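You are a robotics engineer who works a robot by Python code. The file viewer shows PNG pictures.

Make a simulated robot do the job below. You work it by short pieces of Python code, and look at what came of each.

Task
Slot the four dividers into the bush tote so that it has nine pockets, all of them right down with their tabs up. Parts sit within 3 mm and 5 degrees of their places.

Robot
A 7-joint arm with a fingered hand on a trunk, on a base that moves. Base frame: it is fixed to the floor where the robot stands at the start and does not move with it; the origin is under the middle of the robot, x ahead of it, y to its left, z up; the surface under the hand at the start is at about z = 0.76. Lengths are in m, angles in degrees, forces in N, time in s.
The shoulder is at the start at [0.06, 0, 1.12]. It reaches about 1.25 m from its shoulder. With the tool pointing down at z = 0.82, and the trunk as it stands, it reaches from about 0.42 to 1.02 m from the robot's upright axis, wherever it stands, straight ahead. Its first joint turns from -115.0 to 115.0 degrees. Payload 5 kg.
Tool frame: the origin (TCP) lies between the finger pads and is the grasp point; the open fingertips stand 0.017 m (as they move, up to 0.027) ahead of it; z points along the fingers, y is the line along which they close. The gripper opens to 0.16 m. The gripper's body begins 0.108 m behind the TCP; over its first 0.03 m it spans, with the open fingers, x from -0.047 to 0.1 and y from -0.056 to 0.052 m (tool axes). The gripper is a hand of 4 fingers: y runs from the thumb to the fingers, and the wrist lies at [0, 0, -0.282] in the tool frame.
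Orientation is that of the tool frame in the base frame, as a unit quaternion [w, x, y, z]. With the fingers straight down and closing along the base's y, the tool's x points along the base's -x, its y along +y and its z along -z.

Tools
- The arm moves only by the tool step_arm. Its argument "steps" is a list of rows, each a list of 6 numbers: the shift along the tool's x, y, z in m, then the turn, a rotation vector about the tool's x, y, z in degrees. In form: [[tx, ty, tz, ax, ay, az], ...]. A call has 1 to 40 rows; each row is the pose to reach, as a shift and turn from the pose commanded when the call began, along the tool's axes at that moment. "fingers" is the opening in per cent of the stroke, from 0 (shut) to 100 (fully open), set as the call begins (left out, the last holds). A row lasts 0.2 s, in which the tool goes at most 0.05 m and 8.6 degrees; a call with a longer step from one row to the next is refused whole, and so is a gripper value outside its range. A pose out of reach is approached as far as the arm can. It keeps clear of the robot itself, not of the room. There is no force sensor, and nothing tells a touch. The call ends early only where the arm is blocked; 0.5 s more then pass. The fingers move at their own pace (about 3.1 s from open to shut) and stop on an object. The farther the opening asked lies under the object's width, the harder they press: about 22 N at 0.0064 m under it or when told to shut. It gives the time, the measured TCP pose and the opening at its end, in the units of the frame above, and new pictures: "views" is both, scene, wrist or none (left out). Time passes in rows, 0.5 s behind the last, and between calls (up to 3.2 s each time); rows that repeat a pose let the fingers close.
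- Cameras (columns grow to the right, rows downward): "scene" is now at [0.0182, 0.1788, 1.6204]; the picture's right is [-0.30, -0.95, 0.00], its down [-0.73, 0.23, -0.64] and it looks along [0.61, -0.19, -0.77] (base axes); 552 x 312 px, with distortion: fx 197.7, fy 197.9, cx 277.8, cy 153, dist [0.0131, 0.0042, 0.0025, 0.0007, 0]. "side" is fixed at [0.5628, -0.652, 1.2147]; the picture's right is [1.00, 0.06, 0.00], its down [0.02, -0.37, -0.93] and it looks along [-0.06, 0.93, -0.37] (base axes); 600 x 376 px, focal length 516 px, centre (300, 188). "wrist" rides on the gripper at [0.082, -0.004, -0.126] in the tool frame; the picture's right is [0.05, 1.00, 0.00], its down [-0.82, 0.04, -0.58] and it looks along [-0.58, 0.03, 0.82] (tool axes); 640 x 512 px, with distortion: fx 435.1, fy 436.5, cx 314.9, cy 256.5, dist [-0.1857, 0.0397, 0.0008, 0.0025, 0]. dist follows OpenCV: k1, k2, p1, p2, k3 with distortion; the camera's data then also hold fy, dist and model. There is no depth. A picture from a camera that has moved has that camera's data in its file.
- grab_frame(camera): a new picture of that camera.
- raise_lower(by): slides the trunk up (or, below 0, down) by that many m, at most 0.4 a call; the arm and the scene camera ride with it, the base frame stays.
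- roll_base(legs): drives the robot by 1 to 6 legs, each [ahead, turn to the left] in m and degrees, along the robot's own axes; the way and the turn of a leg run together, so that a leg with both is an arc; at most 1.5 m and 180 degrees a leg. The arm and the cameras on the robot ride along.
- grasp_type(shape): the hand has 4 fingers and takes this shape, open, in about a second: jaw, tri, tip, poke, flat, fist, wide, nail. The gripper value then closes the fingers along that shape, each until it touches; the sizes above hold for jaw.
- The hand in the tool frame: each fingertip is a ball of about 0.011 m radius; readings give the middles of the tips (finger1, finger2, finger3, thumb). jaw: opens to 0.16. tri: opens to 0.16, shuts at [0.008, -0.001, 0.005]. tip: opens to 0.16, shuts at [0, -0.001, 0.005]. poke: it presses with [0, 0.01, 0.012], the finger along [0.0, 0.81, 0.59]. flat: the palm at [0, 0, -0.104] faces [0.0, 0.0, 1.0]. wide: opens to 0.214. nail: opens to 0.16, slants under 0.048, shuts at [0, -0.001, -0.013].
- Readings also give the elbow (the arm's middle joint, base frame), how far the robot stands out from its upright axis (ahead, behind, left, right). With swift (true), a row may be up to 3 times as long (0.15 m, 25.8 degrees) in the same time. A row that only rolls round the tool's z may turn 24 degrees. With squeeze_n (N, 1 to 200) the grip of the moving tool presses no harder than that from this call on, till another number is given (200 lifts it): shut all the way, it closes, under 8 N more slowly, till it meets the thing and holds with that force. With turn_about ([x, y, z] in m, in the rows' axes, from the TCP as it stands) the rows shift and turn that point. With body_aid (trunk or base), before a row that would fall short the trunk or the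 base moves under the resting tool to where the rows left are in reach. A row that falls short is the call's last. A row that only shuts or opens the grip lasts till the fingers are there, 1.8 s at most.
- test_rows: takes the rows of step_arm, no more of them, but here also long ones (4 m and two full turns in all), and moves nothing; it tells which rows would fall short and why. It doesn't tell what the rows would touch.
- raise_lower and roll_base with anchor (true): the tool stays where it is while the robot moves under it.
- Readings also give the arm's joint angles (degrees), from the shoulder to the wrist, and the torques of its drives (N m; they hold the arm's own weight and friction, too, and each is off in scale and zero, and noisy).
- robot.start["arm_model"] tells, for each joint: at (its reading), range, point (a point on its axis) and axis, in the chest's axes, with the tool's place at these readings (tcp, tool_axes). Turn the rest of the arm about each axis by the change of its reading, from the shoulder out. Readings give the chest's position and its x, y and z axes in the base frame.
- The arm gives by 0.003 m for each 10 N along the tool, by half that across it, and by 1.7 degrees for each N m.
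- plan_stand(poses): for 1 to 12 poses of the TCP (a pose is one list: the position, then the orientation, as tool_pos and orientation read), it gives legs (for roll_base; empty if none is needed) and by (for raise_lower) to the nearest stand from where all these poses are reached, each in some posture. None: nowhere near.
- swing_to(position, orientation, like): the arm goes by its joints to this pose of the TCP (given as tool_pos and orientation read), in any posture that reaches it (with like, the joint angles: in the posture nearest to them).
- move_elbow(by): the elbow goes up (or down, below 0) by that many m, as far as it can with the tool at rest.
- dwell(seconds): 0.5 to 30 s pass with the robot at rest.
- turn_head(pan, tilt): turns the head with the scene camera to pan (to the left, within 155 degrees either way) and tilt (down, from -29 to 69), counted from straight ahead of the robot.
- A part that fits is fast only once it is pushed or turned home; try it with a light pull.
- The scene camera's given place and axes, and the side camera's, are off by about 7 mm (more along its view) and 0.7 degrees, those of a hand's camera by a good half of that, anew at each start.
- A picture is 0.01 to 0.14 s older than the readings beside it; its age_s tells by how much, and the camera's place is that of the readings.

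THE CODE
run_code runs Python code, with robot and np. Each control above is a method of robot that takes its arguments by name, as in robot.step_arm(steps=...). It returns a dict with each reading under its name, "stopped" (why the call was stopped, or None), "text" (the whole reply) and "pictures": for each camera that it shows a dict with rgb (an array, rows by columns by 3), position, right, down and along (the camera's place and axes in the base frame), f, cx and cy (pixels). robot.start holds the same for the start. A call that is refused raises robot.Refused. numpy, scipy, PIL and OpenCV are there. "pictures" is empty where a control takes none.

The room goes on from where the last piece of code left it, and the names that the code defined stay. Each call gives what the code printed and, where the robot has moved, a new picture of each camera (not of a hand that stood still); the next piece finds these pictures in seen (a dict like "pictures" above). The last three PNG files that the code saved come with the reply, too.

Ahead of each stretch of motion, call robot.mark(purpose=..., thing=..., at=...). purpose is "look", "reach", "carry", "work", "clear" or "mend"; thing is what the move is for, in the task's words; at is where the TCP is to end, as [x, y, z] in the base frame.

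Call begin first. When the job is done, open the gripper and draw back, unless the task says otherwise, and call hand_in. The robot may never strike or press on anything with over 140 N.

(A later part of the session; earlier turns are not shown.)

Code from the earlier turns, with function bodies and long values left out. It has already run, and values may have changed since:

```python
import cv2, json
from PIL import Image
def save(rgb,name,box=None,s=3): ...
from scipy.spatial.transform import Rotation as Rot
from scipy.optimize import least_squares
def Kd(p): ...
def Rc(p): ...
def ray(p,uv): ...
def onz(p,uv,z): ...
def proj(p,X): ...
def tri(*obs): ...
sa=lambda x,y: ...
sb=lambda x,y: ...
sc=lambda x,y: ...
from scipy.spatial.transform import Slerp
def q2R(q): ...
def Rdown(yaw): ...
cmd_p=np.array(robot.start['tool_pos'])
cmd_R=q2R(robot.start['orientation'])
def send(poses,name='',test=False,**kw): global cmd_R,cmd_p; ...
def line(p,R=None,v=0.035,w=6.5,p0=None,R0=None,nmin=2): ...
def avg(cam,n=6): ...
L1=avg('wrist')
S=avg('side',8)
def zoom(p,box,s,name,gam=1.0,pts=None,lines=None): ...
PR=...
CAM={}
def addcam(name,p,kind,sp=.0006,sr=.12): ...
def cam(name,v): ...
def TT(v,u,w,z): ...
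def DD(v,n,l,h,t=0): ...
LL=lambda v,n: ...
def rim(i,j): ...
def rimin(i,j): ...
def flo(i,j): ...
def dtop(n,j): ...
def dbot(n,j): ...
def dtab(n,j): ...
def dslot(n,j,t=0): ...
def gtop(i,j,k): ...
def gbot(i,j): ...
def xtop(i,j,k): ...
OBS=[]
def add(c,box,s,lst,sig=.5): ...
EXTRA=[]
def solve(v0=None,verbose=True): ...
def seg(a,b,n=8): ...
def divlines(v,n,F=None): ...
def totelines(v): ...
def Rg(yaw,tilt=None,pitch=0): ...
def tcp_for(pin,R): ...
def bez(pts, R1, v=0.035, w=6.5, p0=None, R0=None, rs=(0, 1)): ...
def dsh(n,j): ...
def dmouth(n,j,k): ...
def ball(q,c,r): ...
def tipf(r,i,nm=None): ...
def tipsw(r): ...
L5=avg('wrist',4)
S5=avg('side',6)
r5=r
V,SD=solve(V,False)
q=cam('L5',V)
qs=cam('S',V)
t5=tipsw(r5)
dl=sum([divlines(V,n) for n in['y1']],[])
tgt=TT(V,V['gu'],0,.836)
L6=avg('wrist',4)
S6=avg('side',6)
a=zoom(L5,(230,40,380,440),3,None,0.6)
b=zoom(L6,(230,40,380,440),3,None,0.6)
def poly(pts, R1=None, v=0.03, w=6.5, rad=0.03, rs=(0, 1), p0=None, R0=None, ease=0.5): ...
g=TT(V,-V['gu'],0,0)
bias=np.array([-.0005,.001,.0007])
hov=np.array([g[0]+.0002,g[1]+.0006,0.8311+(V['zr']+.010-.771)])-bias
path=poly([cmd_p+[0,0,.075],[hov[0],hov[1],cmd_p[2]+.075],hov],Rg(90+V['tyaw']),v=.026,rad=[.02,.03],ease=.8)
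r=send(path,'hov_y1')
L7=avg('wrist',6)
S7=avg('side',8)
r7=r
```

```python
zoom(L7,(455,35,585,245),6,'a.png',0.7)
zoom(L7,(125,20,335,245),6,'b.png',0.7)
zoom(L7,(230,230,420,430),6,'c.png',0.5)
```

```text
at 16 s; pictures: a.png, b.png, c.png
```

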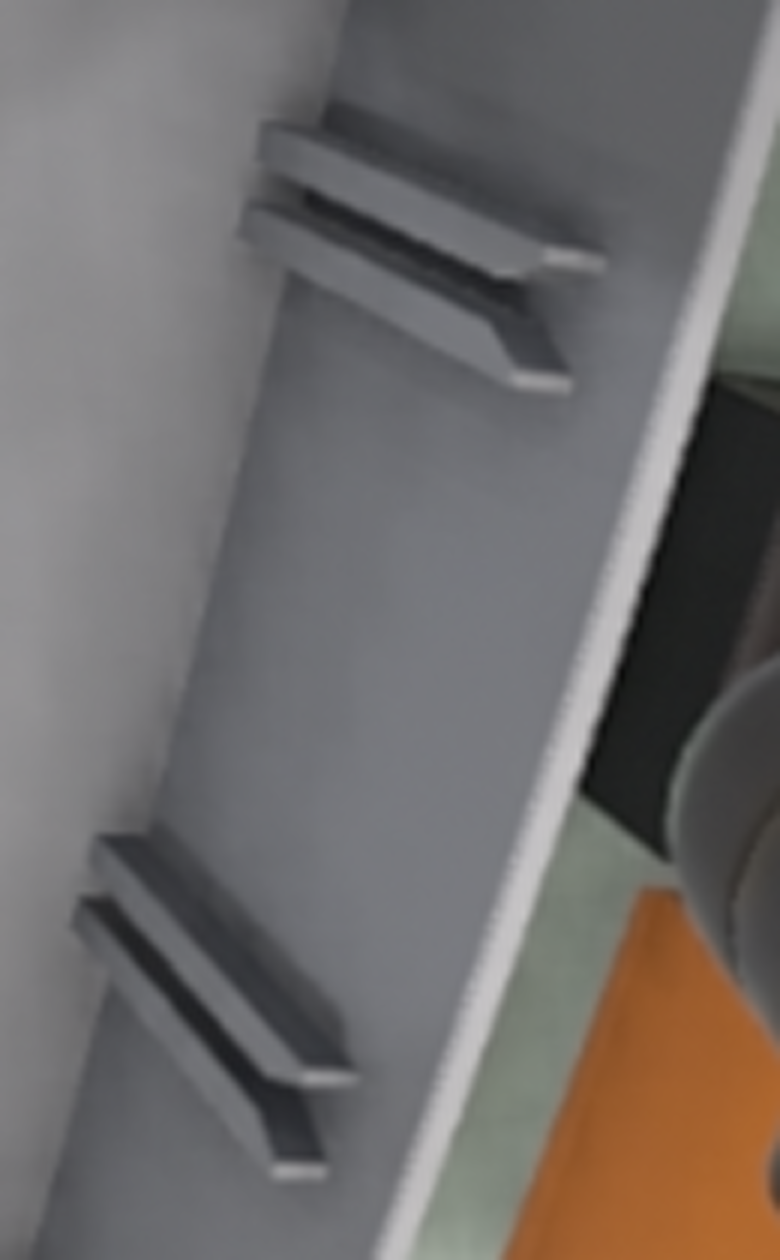

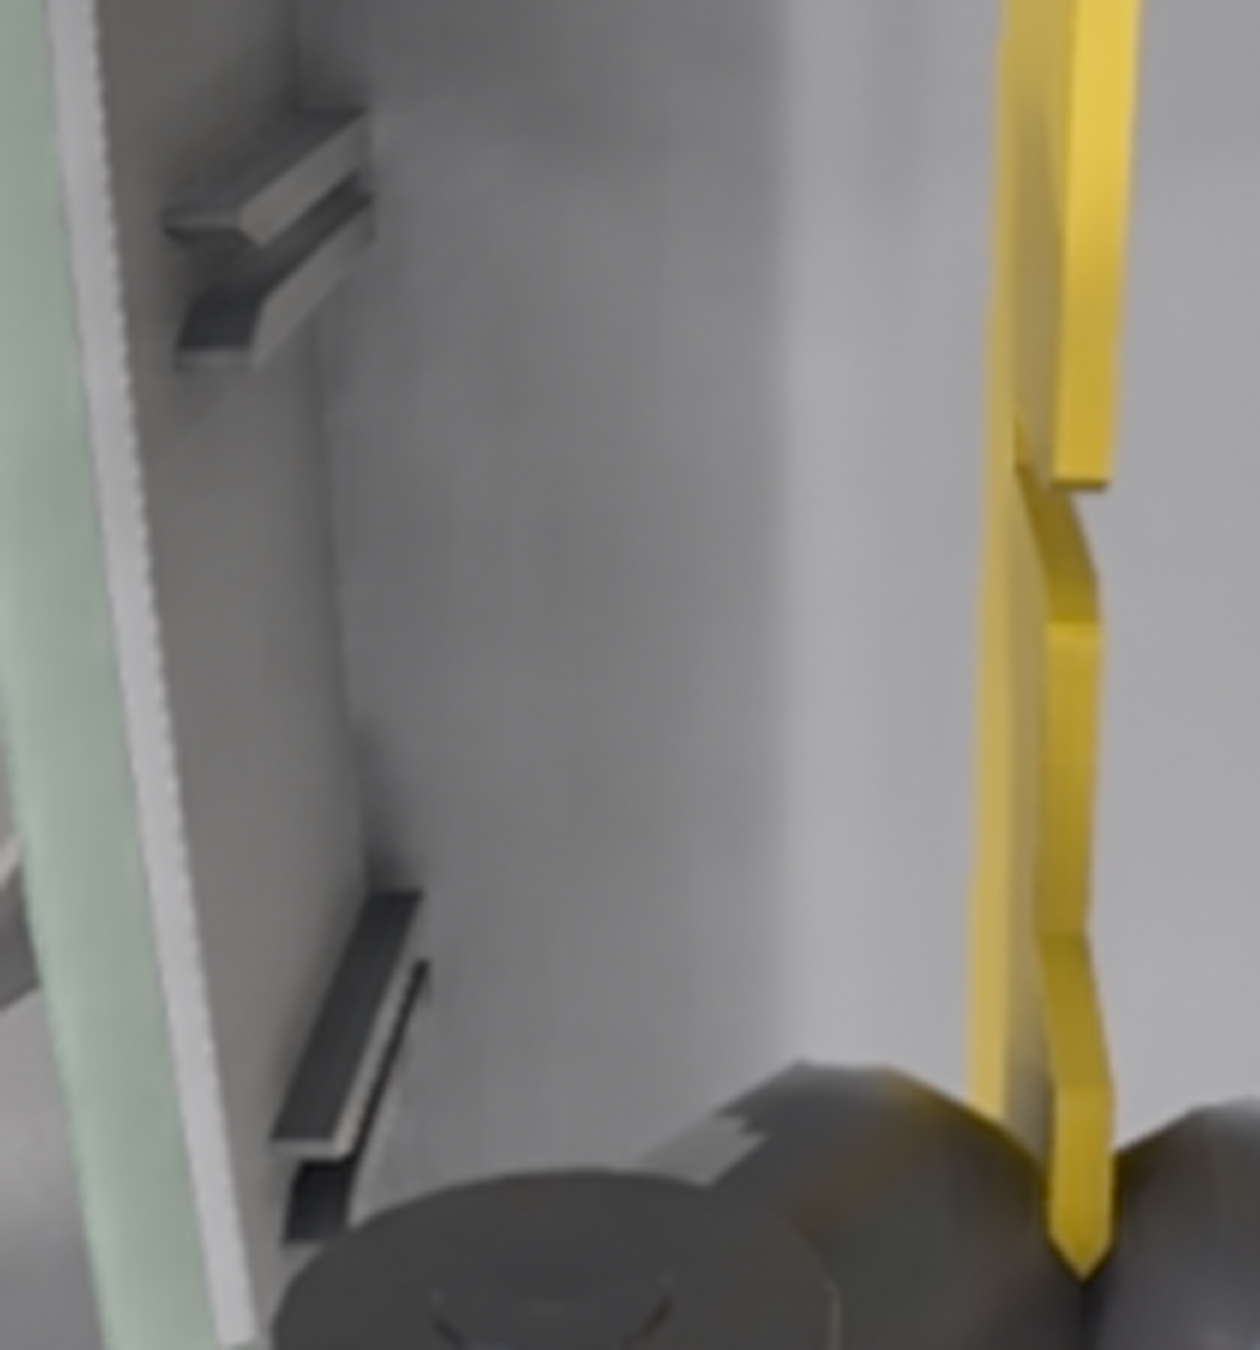

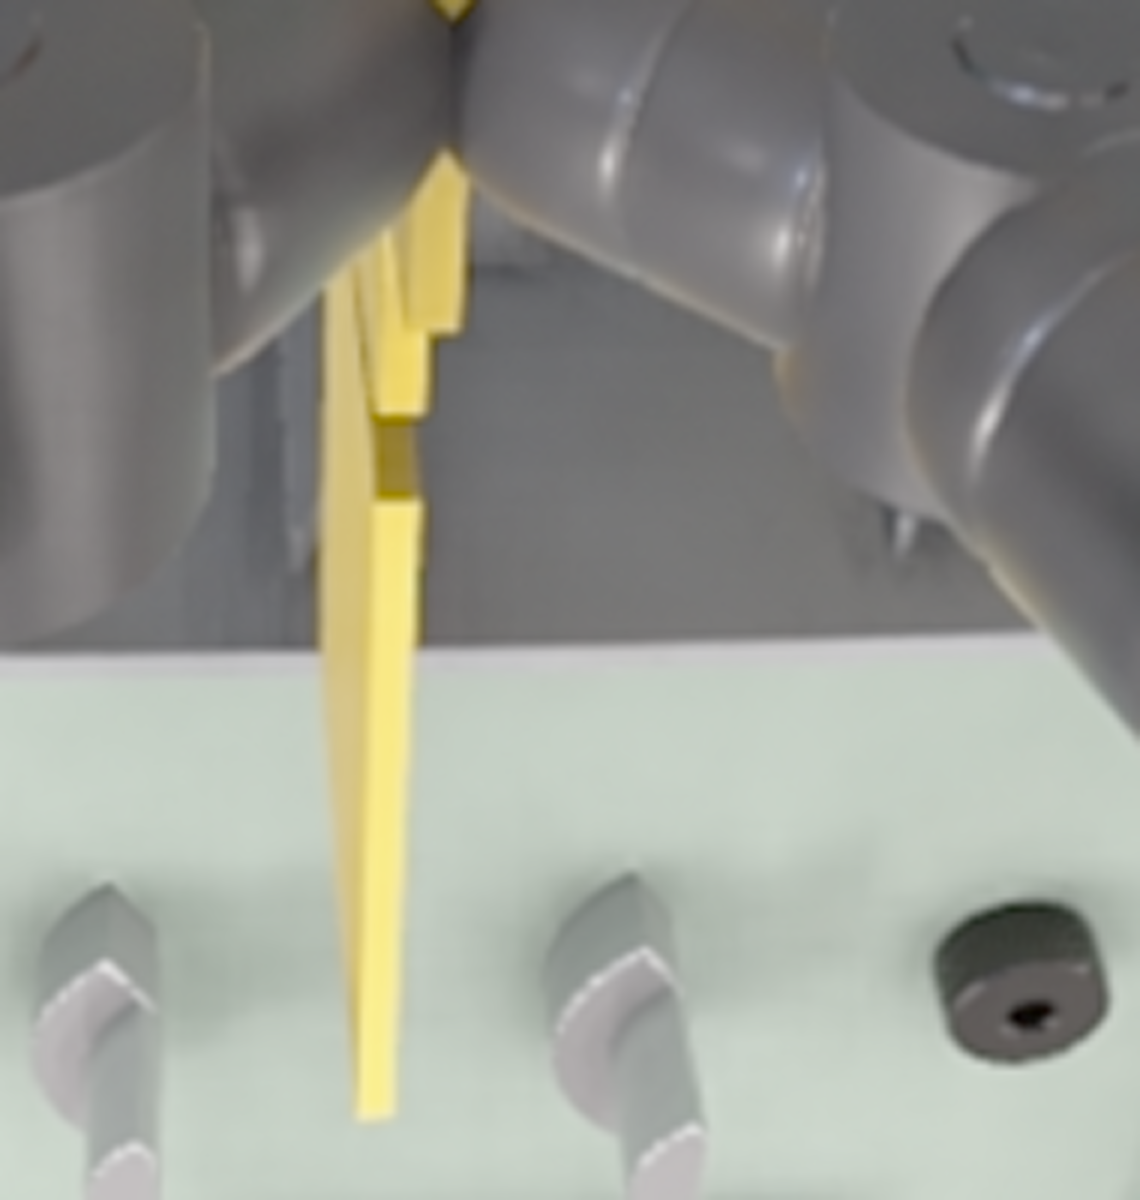

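```python
from scipy.ndimage import map_coordinates
LOBS=[]   # (cam, tag, fA, fB, normalized pts, sigma)
def undist(p,uv):
    K,d=Kd(p); return cv2.undistortPointsIter(np.asarray(uv,float).reshape(-1,1,2),K,d,None,None,(3,50,1e-9))[:,0]
def edges(c,img,fA,fB,v,ts,rng=2.2,thr=4.):
    q=cam(c,v);A,B=fA(v),fB(v); I=img['f32'] if 'f32' in img else img['rgb'].astype(np.float32); out=[]
    for t in ts:
        a,b=proj(q,[A+(B-A)*t,A+(B-A)*(t+.002)]); d=(b-a)/np.linalg.norm(b-a); n=np.array([-d[1],d[0]])
        if not(4<a[0]<I.shape[1]-5 and 4<a[1]<I.shape[0]-5): continue
        s=np.arange(-rng-1,rng+1.01,.25)
        Pp=a[None,None]+s[:,None,None]*n+np.arange(-2,2.1,1)[None,:,None]*d
        x0,y0=int(a[0])-12,int(a[1])-12;x0=max(x0,0);y0=max(y0,0);sub=I[y0:y0+26,x0:x0+26]
        pr=np.stack([map_coordinates(sub[...,k],[Pp[...,1]-y0,Pp[...,0]-x0],order=3,mode='nearest').mean(1) for k in range(3)],1)
        Y=pr@[.3,.59,.11]
        g=np.abs(Y[4:]-Y[:-4]); ss=s[2:-2]; k=g.argmax()
        if k in(0,len(g)-1) or g[k]<thr: continue
        o=.5*(g[k-1]-g[k+1])/(g[k-1]-2*g[k]+g[k+1]); out.append(a+n*(ss[k]+.25*o))
    return np.array(out).reshape(-1,2)
def addl(c,img,fA,fB,v,t0,t1,n=8,sig=.4,tag='',**k):
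    uv=edges(c,img,fA,fB,v,np.linspace(t0,t1,n),**k)
    if len(uv): LOBS.append((c,tag,fA,fB,undist(cam(c,v),uv),sig,uv))
def lres(o,q,v):
    R=Rc(q);l=np.cross(R@(o[2](v)-q['position']),R@(o[3](v)-q['position']))
    return q['f']*(o[4]@l[:2]+l[2])/np.hypot(l[0],l[1])
def solve(v0=None,verbose=True,free=None):
    names=[n for n in PR if free is None or free(n)]; mu=np.array([PR[n][0] for n in names],float); sg=np.array([PR[n][1] for n in names],float)
    base={n:(v0 or {}).get(n,PR[n][0]) for n in PR}
    x0=(np.array([base[n] for n in names])-mu)/sg
    rob=lambda e:np.sign(e)*np.sqrt(8*(np.sqrt(1+e*e/4)-1))
    by={c:([o for o in OBS if o[0]==c],[o for o in LOBS if o[0]==c]) for c in CAM}
    def res(x):
        v=dict(base);v.update(zip(names,mu+x*sg)); out=[]
        for c,(ob,lo) in by.items():
            if not ob and not lo: continue
            q=cam(c,v)
            if ob:
                uv=proj(q,np.array([o[1](v) for o in ob]))
                out.append(rob(((uv-np.array([o[2] for o in ob]))/np.array([o[3] for o in ob])[:,None]).ravel()))
            for o in lo: out.append(rob(lres(o,q,v)/o[5]))
        for f in EXTRA: out.append(np.atleast_1d(f(v)))
        return np.r_[np.concatenate(out),x]
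    s=least_squares(res,x0,method='trf',diff_step=None,max_nfev=12,x_scale='jac',jac=lambda x:(lambda f0:np.array([(res(x+1e-5*e)-f0)/1e-5 for e in np.eye(len(x))]).T)(res(x)))
    v=dict(base);v.update(zip(names,mu+s.x*sg))
    sd=dict(zip(names,np.sqrt(np.diag(np.linalg.inv(s.jac.T@s.jac)))*sg))
    if verbose:
        print('cost',round(s.cost,1),'n',len(s.fun))
        for c,(ob,lo) in by.items():
            q=cam(c,v);t=c
            if ob:
                e=proj(q,np.array([o[1](v) for o in ob]))-np.array([o[2] for o in ob]); t+=f' pts rms {np.sqrt((e**2).mean()):.2f} max {np.abs(e).max():.2f}@{np.abs(e).max(1).argmax()}'
            if lo: t+=' lines '+' '.join(f'{o[1]}:{lres(o,q,v).mean():.2f}/{lres(o,q,v).std():.2f}' for o in lo)
            if ob or lo: print(t)
    return v,sd
def show(v,sd,keys): print('; '.join(f'{k} {v[k]*(1 if any(a in k for a in("yaw","lean","pit")) else 1e3):.2f}±{sd.get(k,0)*(1 if any(a in k for a in("yaw","lean","pit")) else 1e3):.2f}' for k in keys))
# a held divider: pose of its bottom centre in the tote's frame; base=0 along v (yellow), 90 along u (orange)
HB={}
def held(h,kind,u,w,z,base=0,pit=.7):
    HB[h]=(kind,base)
    for k,a,s in(('u',u,.01),('v',w,.01),('z',z,.005),('yaw',0,2),('pit',0,pit),('lean',0,3)): PR[h+k]=(a,s)
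def HR(v,h): return (Rot.from_euler('z',v['tyaw']+HB[h][1]+v[h+'yaw'],degrees=True)*Rot.from_euler('xy',[v[h+'pit'],v[h+'lean']],degrees=True)).as_matrix()
_hc={}
def HH(v,h,l,z,t=0):
    key=(h,v['tyaw'],v[h+'yaw'],v[h+'pit'],v[h+'lean'])
    if _hc.get('k')!=key: _hc['k']=key;_hc['R']=HR(v,h)
    return TT(v,v[h+'u'],v[h+'v'],v[h+'z'])+_hc['R']@np.array([t,l,z])
def hp(h,name,j,k=0,t=0):
    def f(v):
        y=HB[h][0]=='y';L=v['Ly'] if y else v['Lo'];H=v['H']
        l,z={'top':(j*L,H),'bot':(j*L,0),'tab':(j*v['tw'],H+v['th']),'sh':(j*v['tw0'],H),'mouth':(j*v['sy']+k*v['sw'],H),'slot':(j*(v['sy'] if y else v['so']),v['hs'])}[name]
        return HH(v,h,l,z,t*v['dt']/2)
    return f
def hlines(v,h): return divlines(v,HB[h][0],F=lambda l,z,t:HH(v,h,l,z,t))
def xtw(i,j,k): return lambda v:TT(v,i*(v['a']-v['wt']),j*v['gv']+k*v['gw'],v['zg'])
def xbot(i,j,k): return lambda v:TT(v,i*(v['a']-v['wt']-v['gd']),j*v['gv']+k*v['gw2'],v['zf'])
PR['gw2']=(.0058,.002)
addcam('L7',L7,'w'); held('h7','y',-.0323,0,.843)
add('L7',(455,35),6,[(xtop(1,1,1),543,255),(xtw(1,1,1),605,261),(xtop(1,1,-1),511,378),(xtw(1,1,-1),571,383),(xtop(1,-1,1),302,1075),(xtw(1,-1,1),357,1076),(xtop(1,-1,-1),271,1170),(xtw(1,-1,-1),327,1170),
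  (xbot(1,1,1),264,122),(xbot(1,1,-1),240,236),(xbot(1,-1,1),98,836),(xbot(1,-1,-1),74,927)],.45)
add('L7',(125,20),6,[(xtop(-1,1,1),241,221),(xtw(-1,1,1),166,221),(xtop(-1,1,-1),250,357),(xtw(-1,1,-1),177,357),(xtop(-1,-1,1),335,1148),(xtw(-1,-1,1),273,1148),(xbot(-1,1,1),369,111),(xbot(-1,-1,1),422,892),
  (hp('h7','mouth',1,1),1081,479),(hp('h7','mouth',1,-1),1074,623),(hp('h7','sh',1),1061,932),(hp('h7','tab',1),1084,1087)],.45)
add('L7',(230,230),6,[(hp('h7','tab',-1),435,333),(hp('h7','mouth',-1,1),402,416),(hp('h7','mouth',-1,-1),398,499),(hp('h7','top',-1),375,1119)],.4)
add('L7',(230,230),6,[(gtop(-1,-1,-1),296,530),(gtop(1,-1,-1),905,517)],.8)
add('S',(180,160),6,[(hp('h7','bot',-1),376,788),(hp('h7','top',-1),368,594),(hp('h7','top',1),561,171),(hp('h7','tab',-1),463,324)],.5)
V,SD=solve(V)
TK=['tx','ty','tyaw','a','b','wt','zr','zf','zg','gu','gv','gd','gw','Ly','Lo','H','th','dt','sy','so']
HK=lambda h:[h+k for k in('u','v','z','yaw','pit','lean')]
show(V,SD,TK);show(V,SD,HK('h7'))
def rimedges(c,img,v,spec,sig=.4):
    for (a,b,t0,t1,which) in spec:
        for w in which:
            f={'o':rim,'i':rimin,'f':flo}[w]; addl(c,img,f(*a),f(*b),v,t0,t1,tag=f'{w}{a[0]+b[0]}{a[1]+b[1]}',sig=sig,rng=1.6)
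rimedges('L7',L7,V,[((1,1),(1,-1),.27,.8,'oi'),((-1,1),(-1,-1),.27,.65,'oi'),((-1,-1),(1,-1),.42,.7,'oi'),((-1,-1),(1,-1),.16,.28,'oi')])
rimedges('L1',L1,V,[((1,1),(1,-1),.1,.7,'o'),((1,1),(1,-1),.05,.3,'i'),((-1,1),(-1,-1),.03,.28,'oi'),((-1,1),(1,1),.05,.95,'oi'),((-1,-1),(1,-1),.1,.95,'i')])
rimedges('S',S,V,[((-1,1),(1,1),.05,.95,'i'),((-1,-1),(1,-1),.05,.95,'o')],.5)
addl('L7',L7,hp('h7','bot',1,t=-1),hp('h7','bot',-1,t=-1),V,.22,.42,tag='hb')
addl('L7',L7,hp('h7','bot',1,t=-1),hp('h7','bot',-1,t=-1),V,.85,.97,n=4,tag='hb2')
addl('S',S7,hp('h7','bot',1,t=1),hp('h7','bot',-1,t=1),V,.2,.95,tag='hb',sig=.7)
V,SD=solve(V);show(V,SD,TK);show(V,SD,HK('h7'))
q=cam('L7',V);qs=cam('S',V)
zoom(L7,(120,0,600,430),3,'a.png',0.6,lines=[proj(q,l) for l in totelines(V)+hlines(V,'h7')])
zoom(S7,(180,160,370,360),6,'b.png',0.8,lines=[proj(qs,l) for l in totelines(V)+hlines(V,'h7')])
```

```text
cost 117.6 n 495
W pts rms 0.36 max 1.01@2
L1 pts rms 0.90 max 2.96@41
S pts rms 0.47 max 2.10@37
C pts rms 0.27 max 0.83@6
L2 pts rms 0.77 max 4.37@24
L3 pts rms 0.38 max 1.08@15
L5 pts rms 0.41 max 0.98@2
L7 pts rms 0.26 max 0.58@29
tx 496.05±0.49; ty 14.96±0.57; tyaw -4.09±0.12; a 99.09±0.26; b 119.21±0.33; wt 3.50±0.21; zr 832.61±0.66; zf 767.76±0.77; zg 820.99±0.69; gu 32.34±0.23; gv 38.93±0.12; gd 5.69±0.12; gw 5.15±0.07; Ly 114.69±0.28; Lo 95.00±0.24; H 47.39±0.34; th 14.78±0.12; dt 2.86±0.36; sy 38.85±0.10; so 32.46±0.22
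h7u -34.00±0.40; h7v 0.91±0.31; h7z 843.37±0.73; h7yaw 0.08±0.08; h7pit 0.23±0.16; h7lean 1.70±0.42
cost 156.9 n 630
W pts rms 0.38 max 1.05@2
L1 pts rms 0.95 max 3.47@41 lines o20:-0.17/0.11 i20:-0.07/0.09 o-20:0.12/0.17 i-20:-0.01/0.06 o02:0.11/0.08 i02:-0.12/0.21 i0-2:-0.13/0.08
S pts rms 0.48 max 2.02@37 lines i02:-0.11/0.72 o0-2:-0.03/0.14 hb:-0.29/0.05
C pts rms 0.27 max 0.82@6
L2 pts rms 0.83 max 4.77@24
L3 pts rms 0.38 max 1.07@15
L5 pts rms 0.41 max 0.90@2
L7 pts rms 0.29 max 0.89@17 lines o20:-0.32/0.23 i20:0.32/0.25 o-20:-0.26/0.21 i-20:0.41/0.10 i0-2:-0.10/0.06 o0-2:0.05/0.06 i0-2:0.03/0.06 hb:-0.06/0.22 hb2:0.17/0.08
tx 496.01±0.48; ty 15.03±0.55; tyaw -4.03±0.12; a 99.44±0.20; b 119.08±0.26; wt 3.42±0.05; zr 832.77±0.60; zf 767.46±0.70; zg 820.57±0.63; gu 32.36±0.23; gv 39.02±0.10; gd 5.90±0.10; gw 5.16±0.06; Ly 114.71±0.27; Lo 95.01±0.24; H 47.58±0.33; th 14.80±0.12; dt 3.37±0.28; sy 38.87±0.10; so 32.47±0.21
h7u -34.19±0.18; h7v 0.91±0.28; h7z 843.03±0.70; h7yaw 0.03±0.06; h7pit 0.16±0.15; h7lean 1.81±0.19
at 16 s; pictures: a.png, b.png
```

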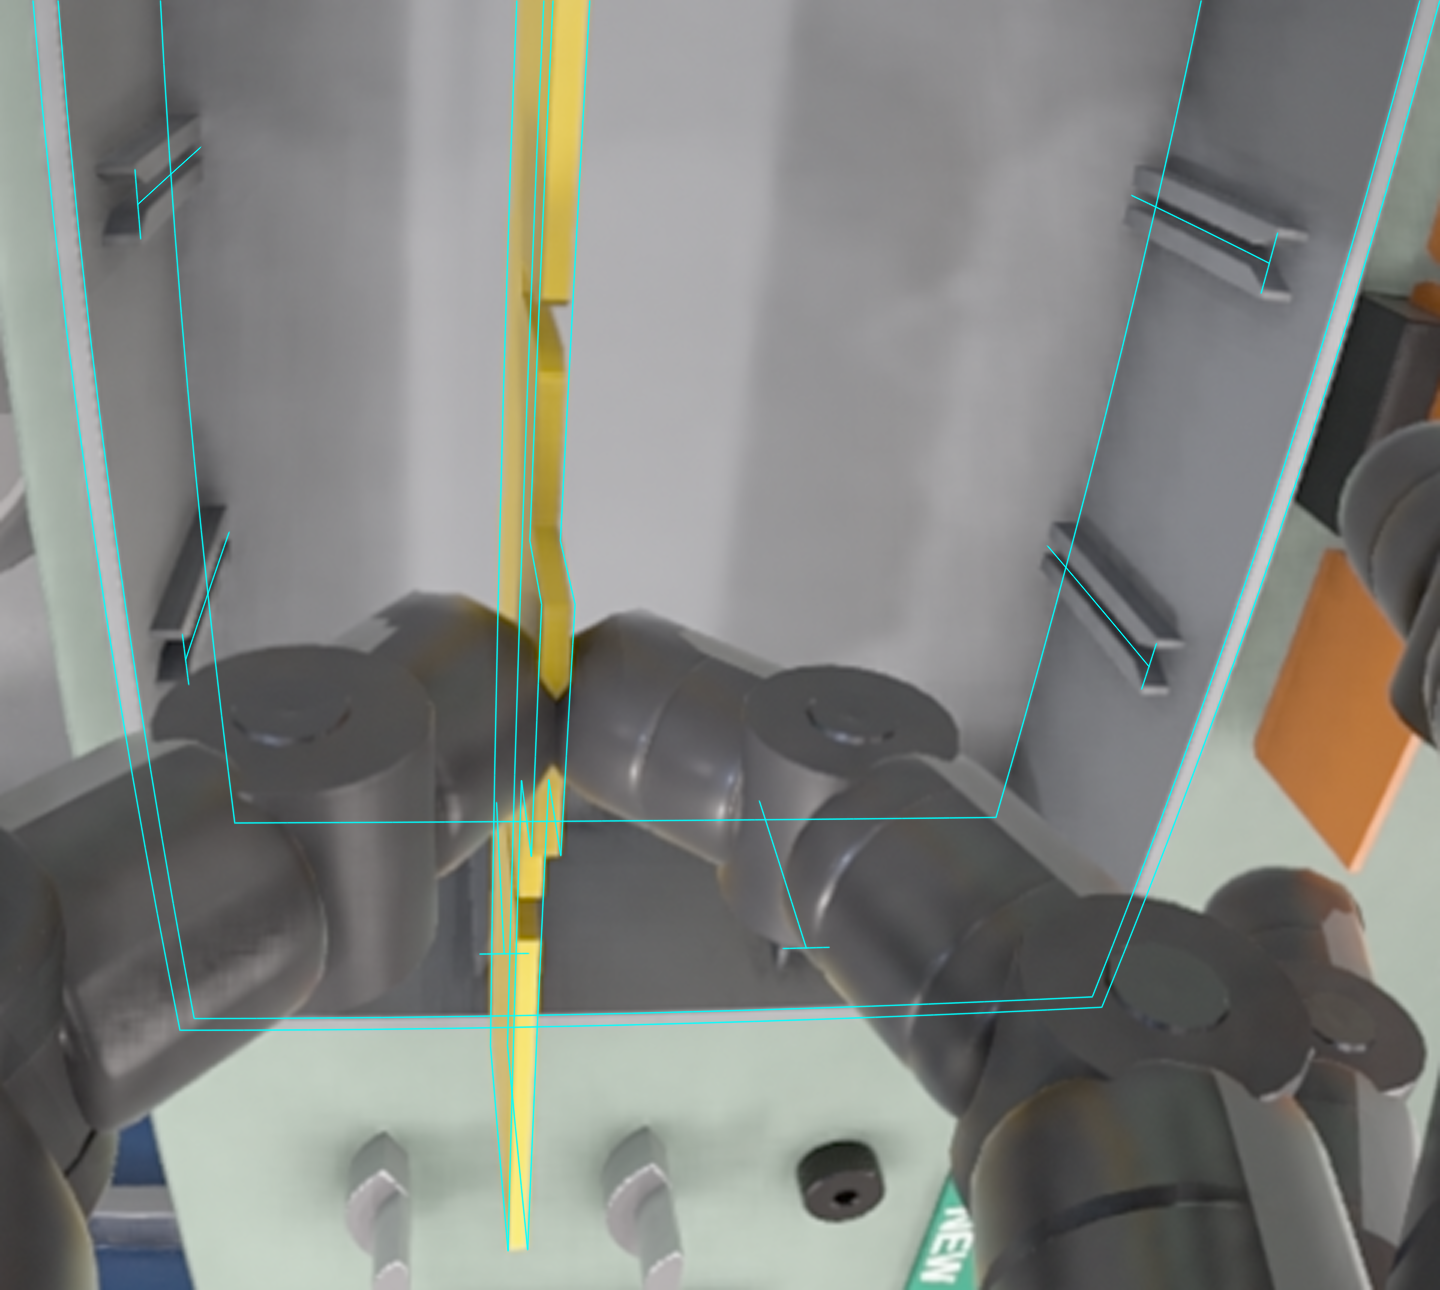

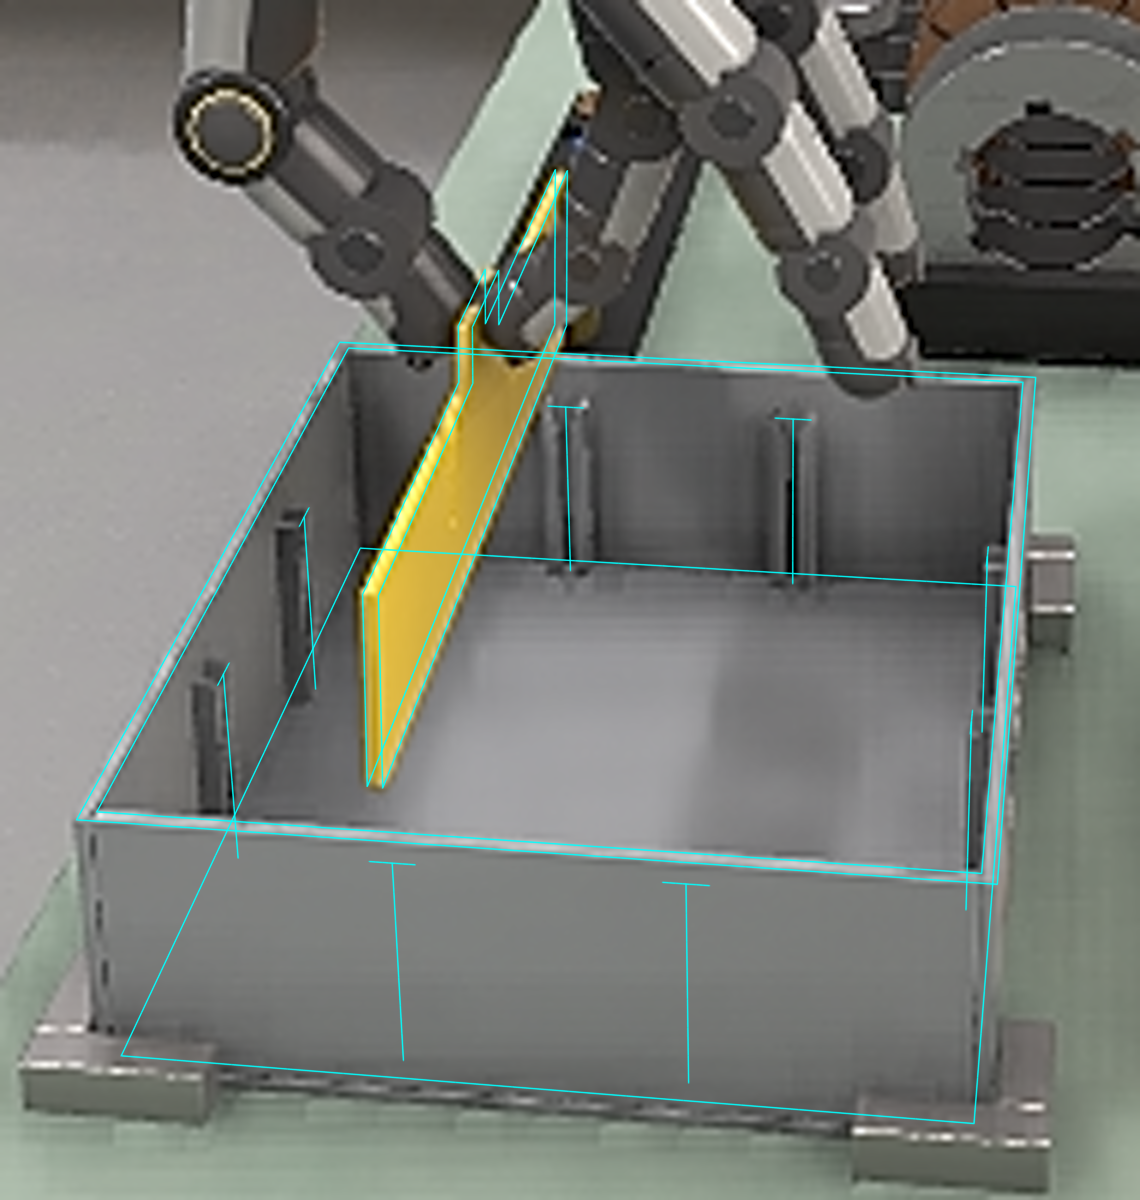

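```python
PR['gs']=(.002,.001)
def xg(i,j,k,w,z): return lambda v:TT(v,i*(v['a']-v['wt']-v['gd']),j*v['gv']+k*v[w],v[z])
def yg(i,j,k,w,z): return lambda v:TT(v,i*v['gu']+k*v[w],j*(v['b']-v['wt']-v['gd']),v[z])
V['gs']=.002
def guideedges(c,img,v,spec,G=xg,sig=.45):
    for i,j,k,w in spec: addl(c,img,G(i,j,k,w,'zf'),G(i,j,k,w,'zg'),v,.12,.75,n=5,tag=f'g{i}{j}{k}{w[1]}',sig=sig,rng=1.5,thr=5)
GS=[(1,1,1,'gw2'),(1,1,1,'gs'),(1,1,-1,'gs'),(1,-1,1,'gw2'),(1,-1,1,'gs'),(1,-1,-1,'gs'),(-1,1,1,'gw2'),(-1,1,1,'gs'),(-1,-1,1,'gw2')]
guideedges('L7',L7,V,GS)
V,SD=solve(V,free=lambda n:n in('gs','gw2')); show(V,SD,['gs','gw2'])
def heldworld(v,h): return TT(v,v[h+'u'],v[h+'v'],v[h+'z']),Rot.from_matrix(HR(v,h))
def plan_from(v,h,r,u,w,z,lean=0,pit=0,yaw=0):
    # tool pose (as read) that puts the held divider's bottom centre at (u,w,z) in the tote
    p,R=heldworld(v,h); Rn=Rot.from_euler('z',v['tyaw']+HB[h][1]+yaw,degrees=True)*Rot.from_euler('xy',[pit,lean],degrees=True)
    D=Rn*R.inv(); return TT(v,u,w,z)+D.apply(np.array(r['tool_pos'])-p),D
pt,D=plan_from(V,'h7',r7,-V['gu'],0,V['zr']+.003)
print(pt-r7['tool_pos'],np.degrees(D.as_rotvec()))
r=send(line(cmd_p+pt-r7['tool_pos'],D*cmd_R,v=.004),'low_y1'); print(r['fingertips'], 'miss',(np.array(r['tool_pos'])-pt)*1e3)
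L8=avg('wrist',6); S8=avg('side',8); r8=r
def track(c,L,h,href,cref,spec,gspec,G=xg,Simg=None):
    # new wrist picture: fit its pose to the tote, and carry the held divider over from the reference picture
    global V
    addcam(c,L,'w')
    for k in PR:
        if k not in V: V[k]=PR[k][0]
    for it,rng in enumerate((3.,1.6,1.5)):
        LOBS[:]=[o for o in LOBS if o[0]!=c]
        if it==0:
            for (a,b,t0,t1,wh) in spec: addl(c,L,rim(*a),rim(*b),V,t0,t1,rng=2.2,sig=1.);addl(c,L,rimin(*a),rimin(*b),V,t0,t1,rng=2.2,sig=1.)
        else: rimedges(c,L,V,spec)
        guideedges(c,L,V,gspec,G)
        V,sd=solve(V,False,free=lambda n:n.startswith(c+'_'))
    q=cam(c,V);print(' '.join(f'{o[1]}:{lres(o,q,V).mean():.2f}({len(o[4])})' for o in LOBS if o[0]==c)); print({k:round(float(V[k]*(1e3 if '_p' in k else 1)),2) for k in sd})
    q0=cam(cref,V);p,R=heldworld(V,href);M=Rc(q).T@Rc(q0)
    p=q['position']+M@(p-q0['position']);R=Rot.from_matrix(M)*R
    loc=Rot.from_euler('z',-V['tyaw'],degrees=True).apply(p-[V['tx'],V['ty'],0])
    e=(Rot.from_euler('z',-V['tyaw']-HB[href][1],degrees=True)*R).as_euler('xyz',degrees=True)
    held(h,HB[href][0],*loc,base=HB[href][1]); V.update({h+'u':loc[0],h+'v':loc[1],h+'z':loc[2],h+'yaw':e[2],h+'pit':e[0],h+'lean':e[1]})
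    show(V,{},HK(h))
RS=[((1,1),(1,-1),.3,.75,'oi'),((-1,1),(-1,-1),.3,.6,'oi'),((-1,-1),(1,-1),.42,.68,'oi'),((-1,-1),(1,-1),.16,.26,'oi')]
track('L8',L8,'h8','h7','L7',RS,GS)
q=cam('L8',V);qs=cam('S',V)
zoom(L8,(120,0,600,430),3,'a.png',0.6,lines=[proj(q,l) for l in totelines(V)+hlines(V,'h8')])
zoom(S8,(180,160,370,360),6,'b.png',0.8,lines=[proj(qs,l) for l in hlines(V,'h8')])
```

```text
cost 146.3 n 566
W pts rms 0.38 max 1.05@2
L1 pts rms 0.95 max 3.47@41 lines o20:-0.17/0.11 i20:-0.07/0.09 o-20:0.12/0.17 i-20:-0.01/0.06 o02:0.11/0.08 i02:-0.12/0.21 i0-2:-0.13/0.08
S pts rms 0.48 max 2.02@37 lines i02:-0.11/0.72 o0-2:-0.03/0.14 hb:-0.29/0.05
C pts rms 0.27 max 0.82@6
L2 pts rms 0.83 max 4.77@24
L3 pts rms 0.38 max 1.07@15
L5 pts rms 0.41 max 0.90@2
L7 pts rms 0.30 max 0.89@17 lines o20:-0.32/0.23 i20:0.32/0.25 o-20:-0.26/0.21 i-20:0.41/0.10 i0-2:-0.10/0.06 o0-2:0.05/0.06 i0-2:0.03/0.06 hb:-0.06/0.22 hb2:0.17/0.08 g111w:-0.13/0.08 g111s:0.17/0.06 g11-1s:0.43/0.11 g1-11w:-0.09/0.06 g1-11s:0.34/0.09 g1-1-1s:0.22/0.08 g-111w:-0.07/0.06 g-111s:-0.16/0.06 g-1-11w:0.05/0.04
gs 1.85±0.05; gw2 5.84±0.05
[-0.0001 -0.0007 -0.0072] [-0.2813 -1.7949 -0.0285]
low_y1 rows 3 stopped None t 17.4 cmd [0.4642 0.0159 0.895 ] pos [0.4631, 0.0175, 0.8962] d(mm) [-1.1  1.6  1.2] rot err [0.22 0.3  0.21] w 0.0
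[[0.0296, 0.094, 0.0039], [-0.0001, 0.0096, 0.0062], [-0.0306, 0.097, 0.0049], [-0.0002, -0.0107, 0.0028]] miss [-0.3725 -0.0608  0.2383]
o20:-0.22(8) i20:0.11(8) o-20:-0.28(8) i-20:0.37(8) o0-2:-0.09(8) i0-2:-0.07(8) o0-2:-0.02(8) i0-2:0.06(8) g111w:-0.30(5) g111s:-0.02(5) g11-1s:0.26(5) g1-11w:-0.20(5) g1-11s:0.22(5) g1-1-1s:0.11(5) g-111w:-0.12(5) g-111s:-0.15(5) g-1-11w:0.14(5)
{'L8_p0': 0.33, 'L8_r0': -0.04, 'L8_p1': 1.36, 'L8_r1': 0.03, 'L8_p2': -0.46, 'L8_r2': -0.02}
h8u -31.81±0.00; h8v 0.15±0.00; h8z 836.21±0.00; h8yaw -0.04±0.00; h8pit 0.29±0.00; h8lean 0.16±0.00
at 17 s; pictures: scene, wrist, side, a.png, b.png
```

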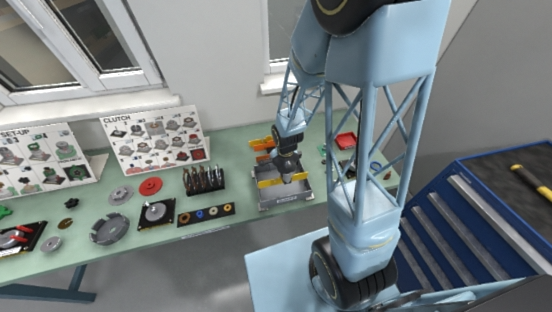

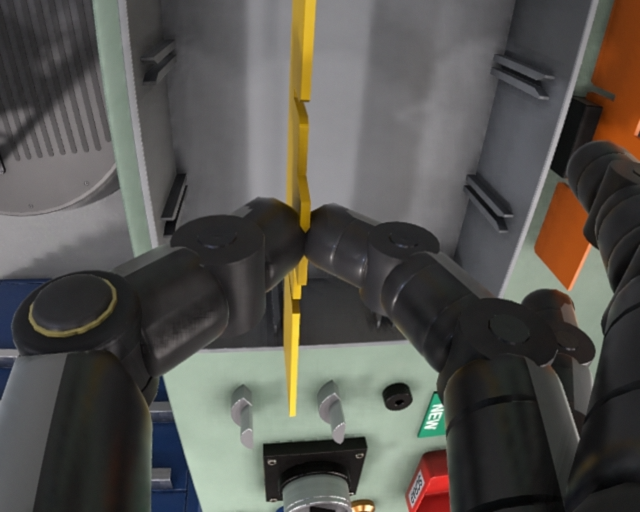

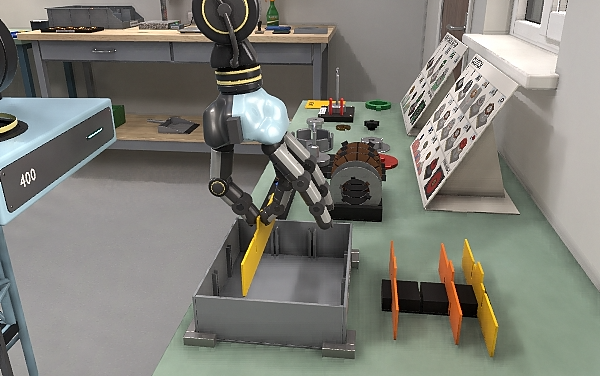

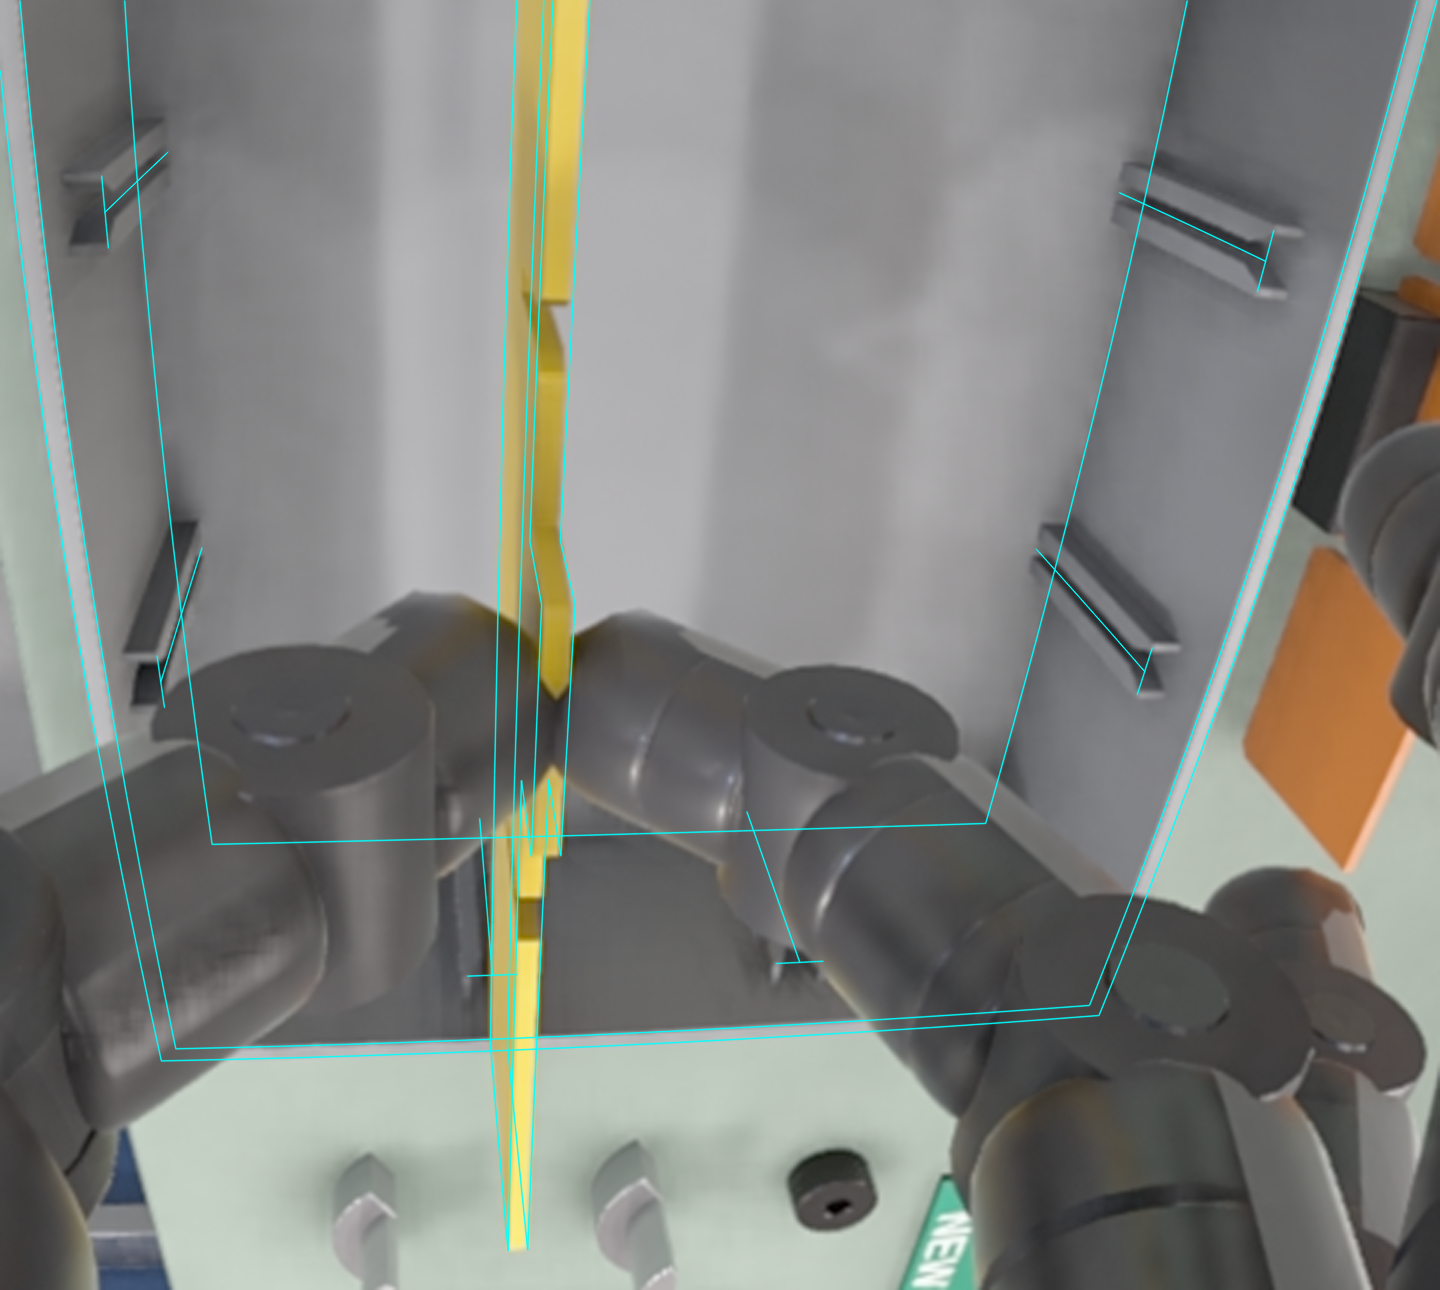

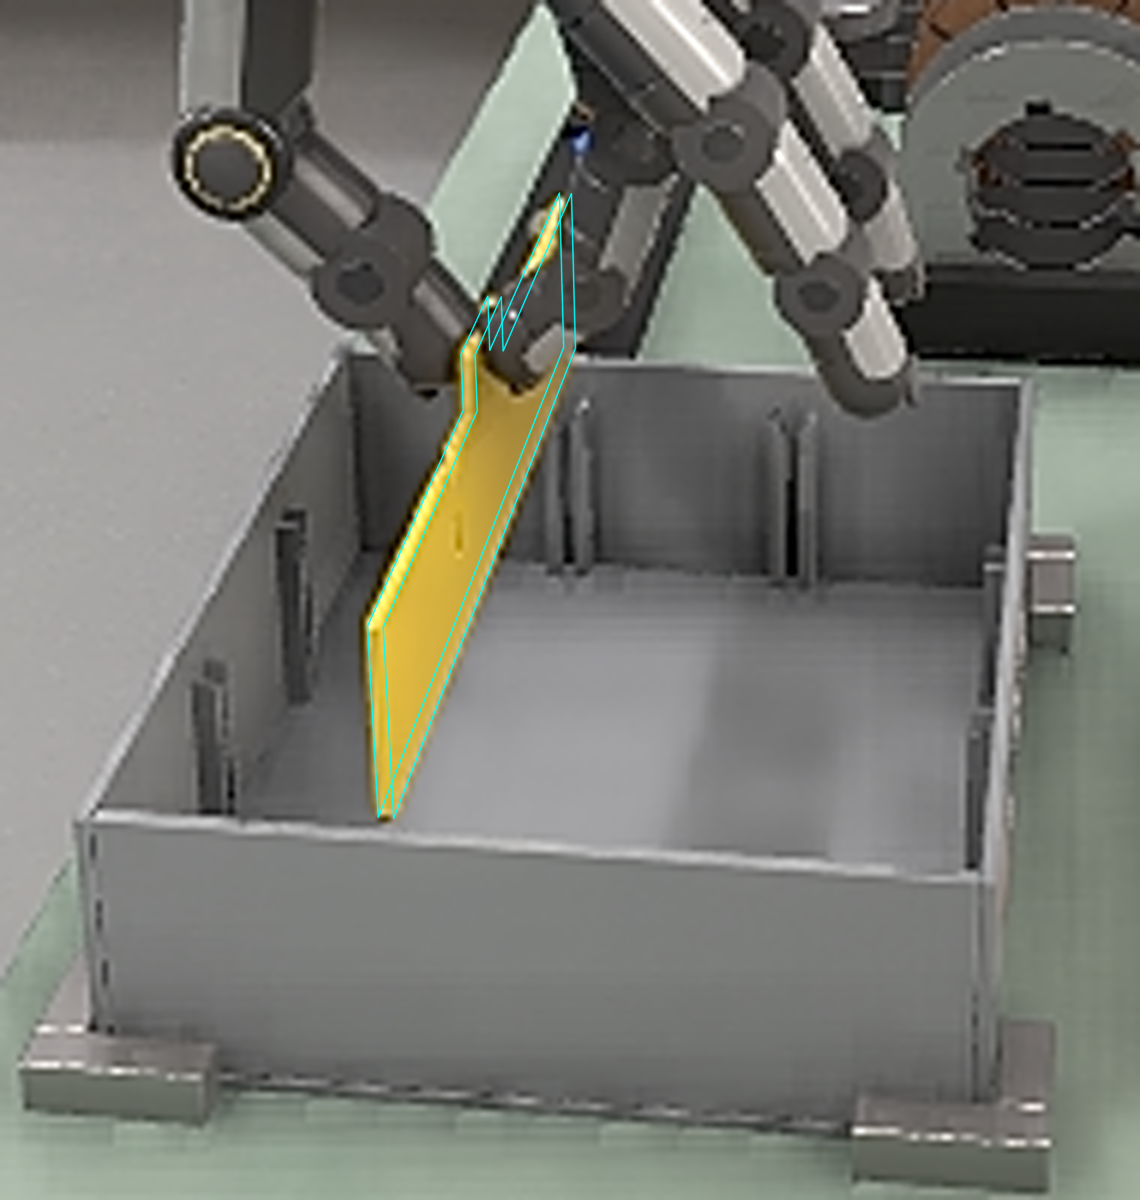

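```python
def heldshift(La,Lb,boxes=((285,85,320,135),(285,160,320,212),(280,275,312,325),(278,395,306,428))):
    out=[]
    for x0,y0,x1,y1 in boxes:
        f=lambda L:np.clip((L['f32'][y0:y1,x0:x1,0]-L['f32'][y0:y1,x0:x1,2])/(L['f32'][y0:y1,x0:x1].mean(2)+20),0,2).astype(np.float32)
        try:
            _,M=cv2.findTransformECC(f(La),f(Lb),np.eye(2,3,dtype=np.float32),cv2.MOTION_TRANSLATION,(3,80,1e-5),None,3); out.append(M[:,2].round(2).tolist())
        except cv2.error: out.append(None)
    return out
print({k:round(float(V[k]*(1e3 if '_p' in k else 1)),2) for k in V if k.startswith('L7_')})
r=send(line(cmd_p+[-.0004,0,-.012],v=.004),'in_y1'); print(r['fingertips'])
L9=avg('wrist',6); S9=avg('side',8); r9=r
print(heldshift(L7,L8),heldshift(L7,L9))
track('L9',L9,'h9','h7','L7',RS,GS)
q=cam('L9',V);qs=cam('S',V)
zoom(L9,(220,230,420,430),5,'a.png',0.6,lines=[proj(q,l) for l in hlines(V,'h9')])
zoom(S9,(180,160,370,360),6,'b.png',0.8)
```

```text
{'L7_p0': -0.17, 'L7_r0': 0.0, 'L7_p1': 0.03, 'L7_r1': -0.01, 'L7_p2': 0.97, 'L7_r2': -0.01}
in_y1 rows 4 stopped None t 18.6 cmd [0.4638 0.0159 0.883 ] pos [0.4645, 0.0171, 0.8826] d(mm) [ 0.7  1.2 -0.4] rot err [0.22 0.3  0.21] w 0.0
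[[0.0296, 0.094, 0.0039], [-0.0001, 0.0096, 0.0062], [-0.0306, 0.097, 0.0049], [-0.0002, -0.0107, 0.0028]]
[[0.05000000074505806, 0.009999999776482582], [0.019999999552965164, -0.18000000715255737], [-0.15000000596046448, -0.029999999329447746], [0.029999999329447746, -0.05999999865889549]] [[0.019999999552965164, 0.009999999776482582], [-0.019999999552965164, -0.1899999976158142], [-0.11999999731779099, -0.019999999552965164], [0.05000000074505806, 0.019999999552965164]]
o20:0.08(8) i20:-0.21(8) o-20:-0.31(8) i-20:0.41(8) o0-2:-0.12(5) i0-2:-0.09(8) o0-2:-0.03(8) i0-2:0.11(8) g111w:-0.35(5) g111s:-0.10(5) g11-1s:0.28(5) g1-11w:-0.26(5) g1-11s:0.23(5) g1-1-1s:0.10(5) g-111w:-0.15(5) g-111s:-0.20(5) g-1-11w:0.17(5)
{'L9_p0': -0.56, 'L9_r0': -0.18, 'L9_p1': 0.3, 'L9_r1': 0.07, 'L9_p2': -0.57, 'L9_r2': -0.02}
h9u -31.75±0.00; h9v 0.96±0.00; h9z 823.36±0.00; h9yaw 0.04±0.00; h9pit 0.12±0.00; h9lean 0.05±0.00
at 19 s; pictures: scene, wrist, side, a.png, b.png
```

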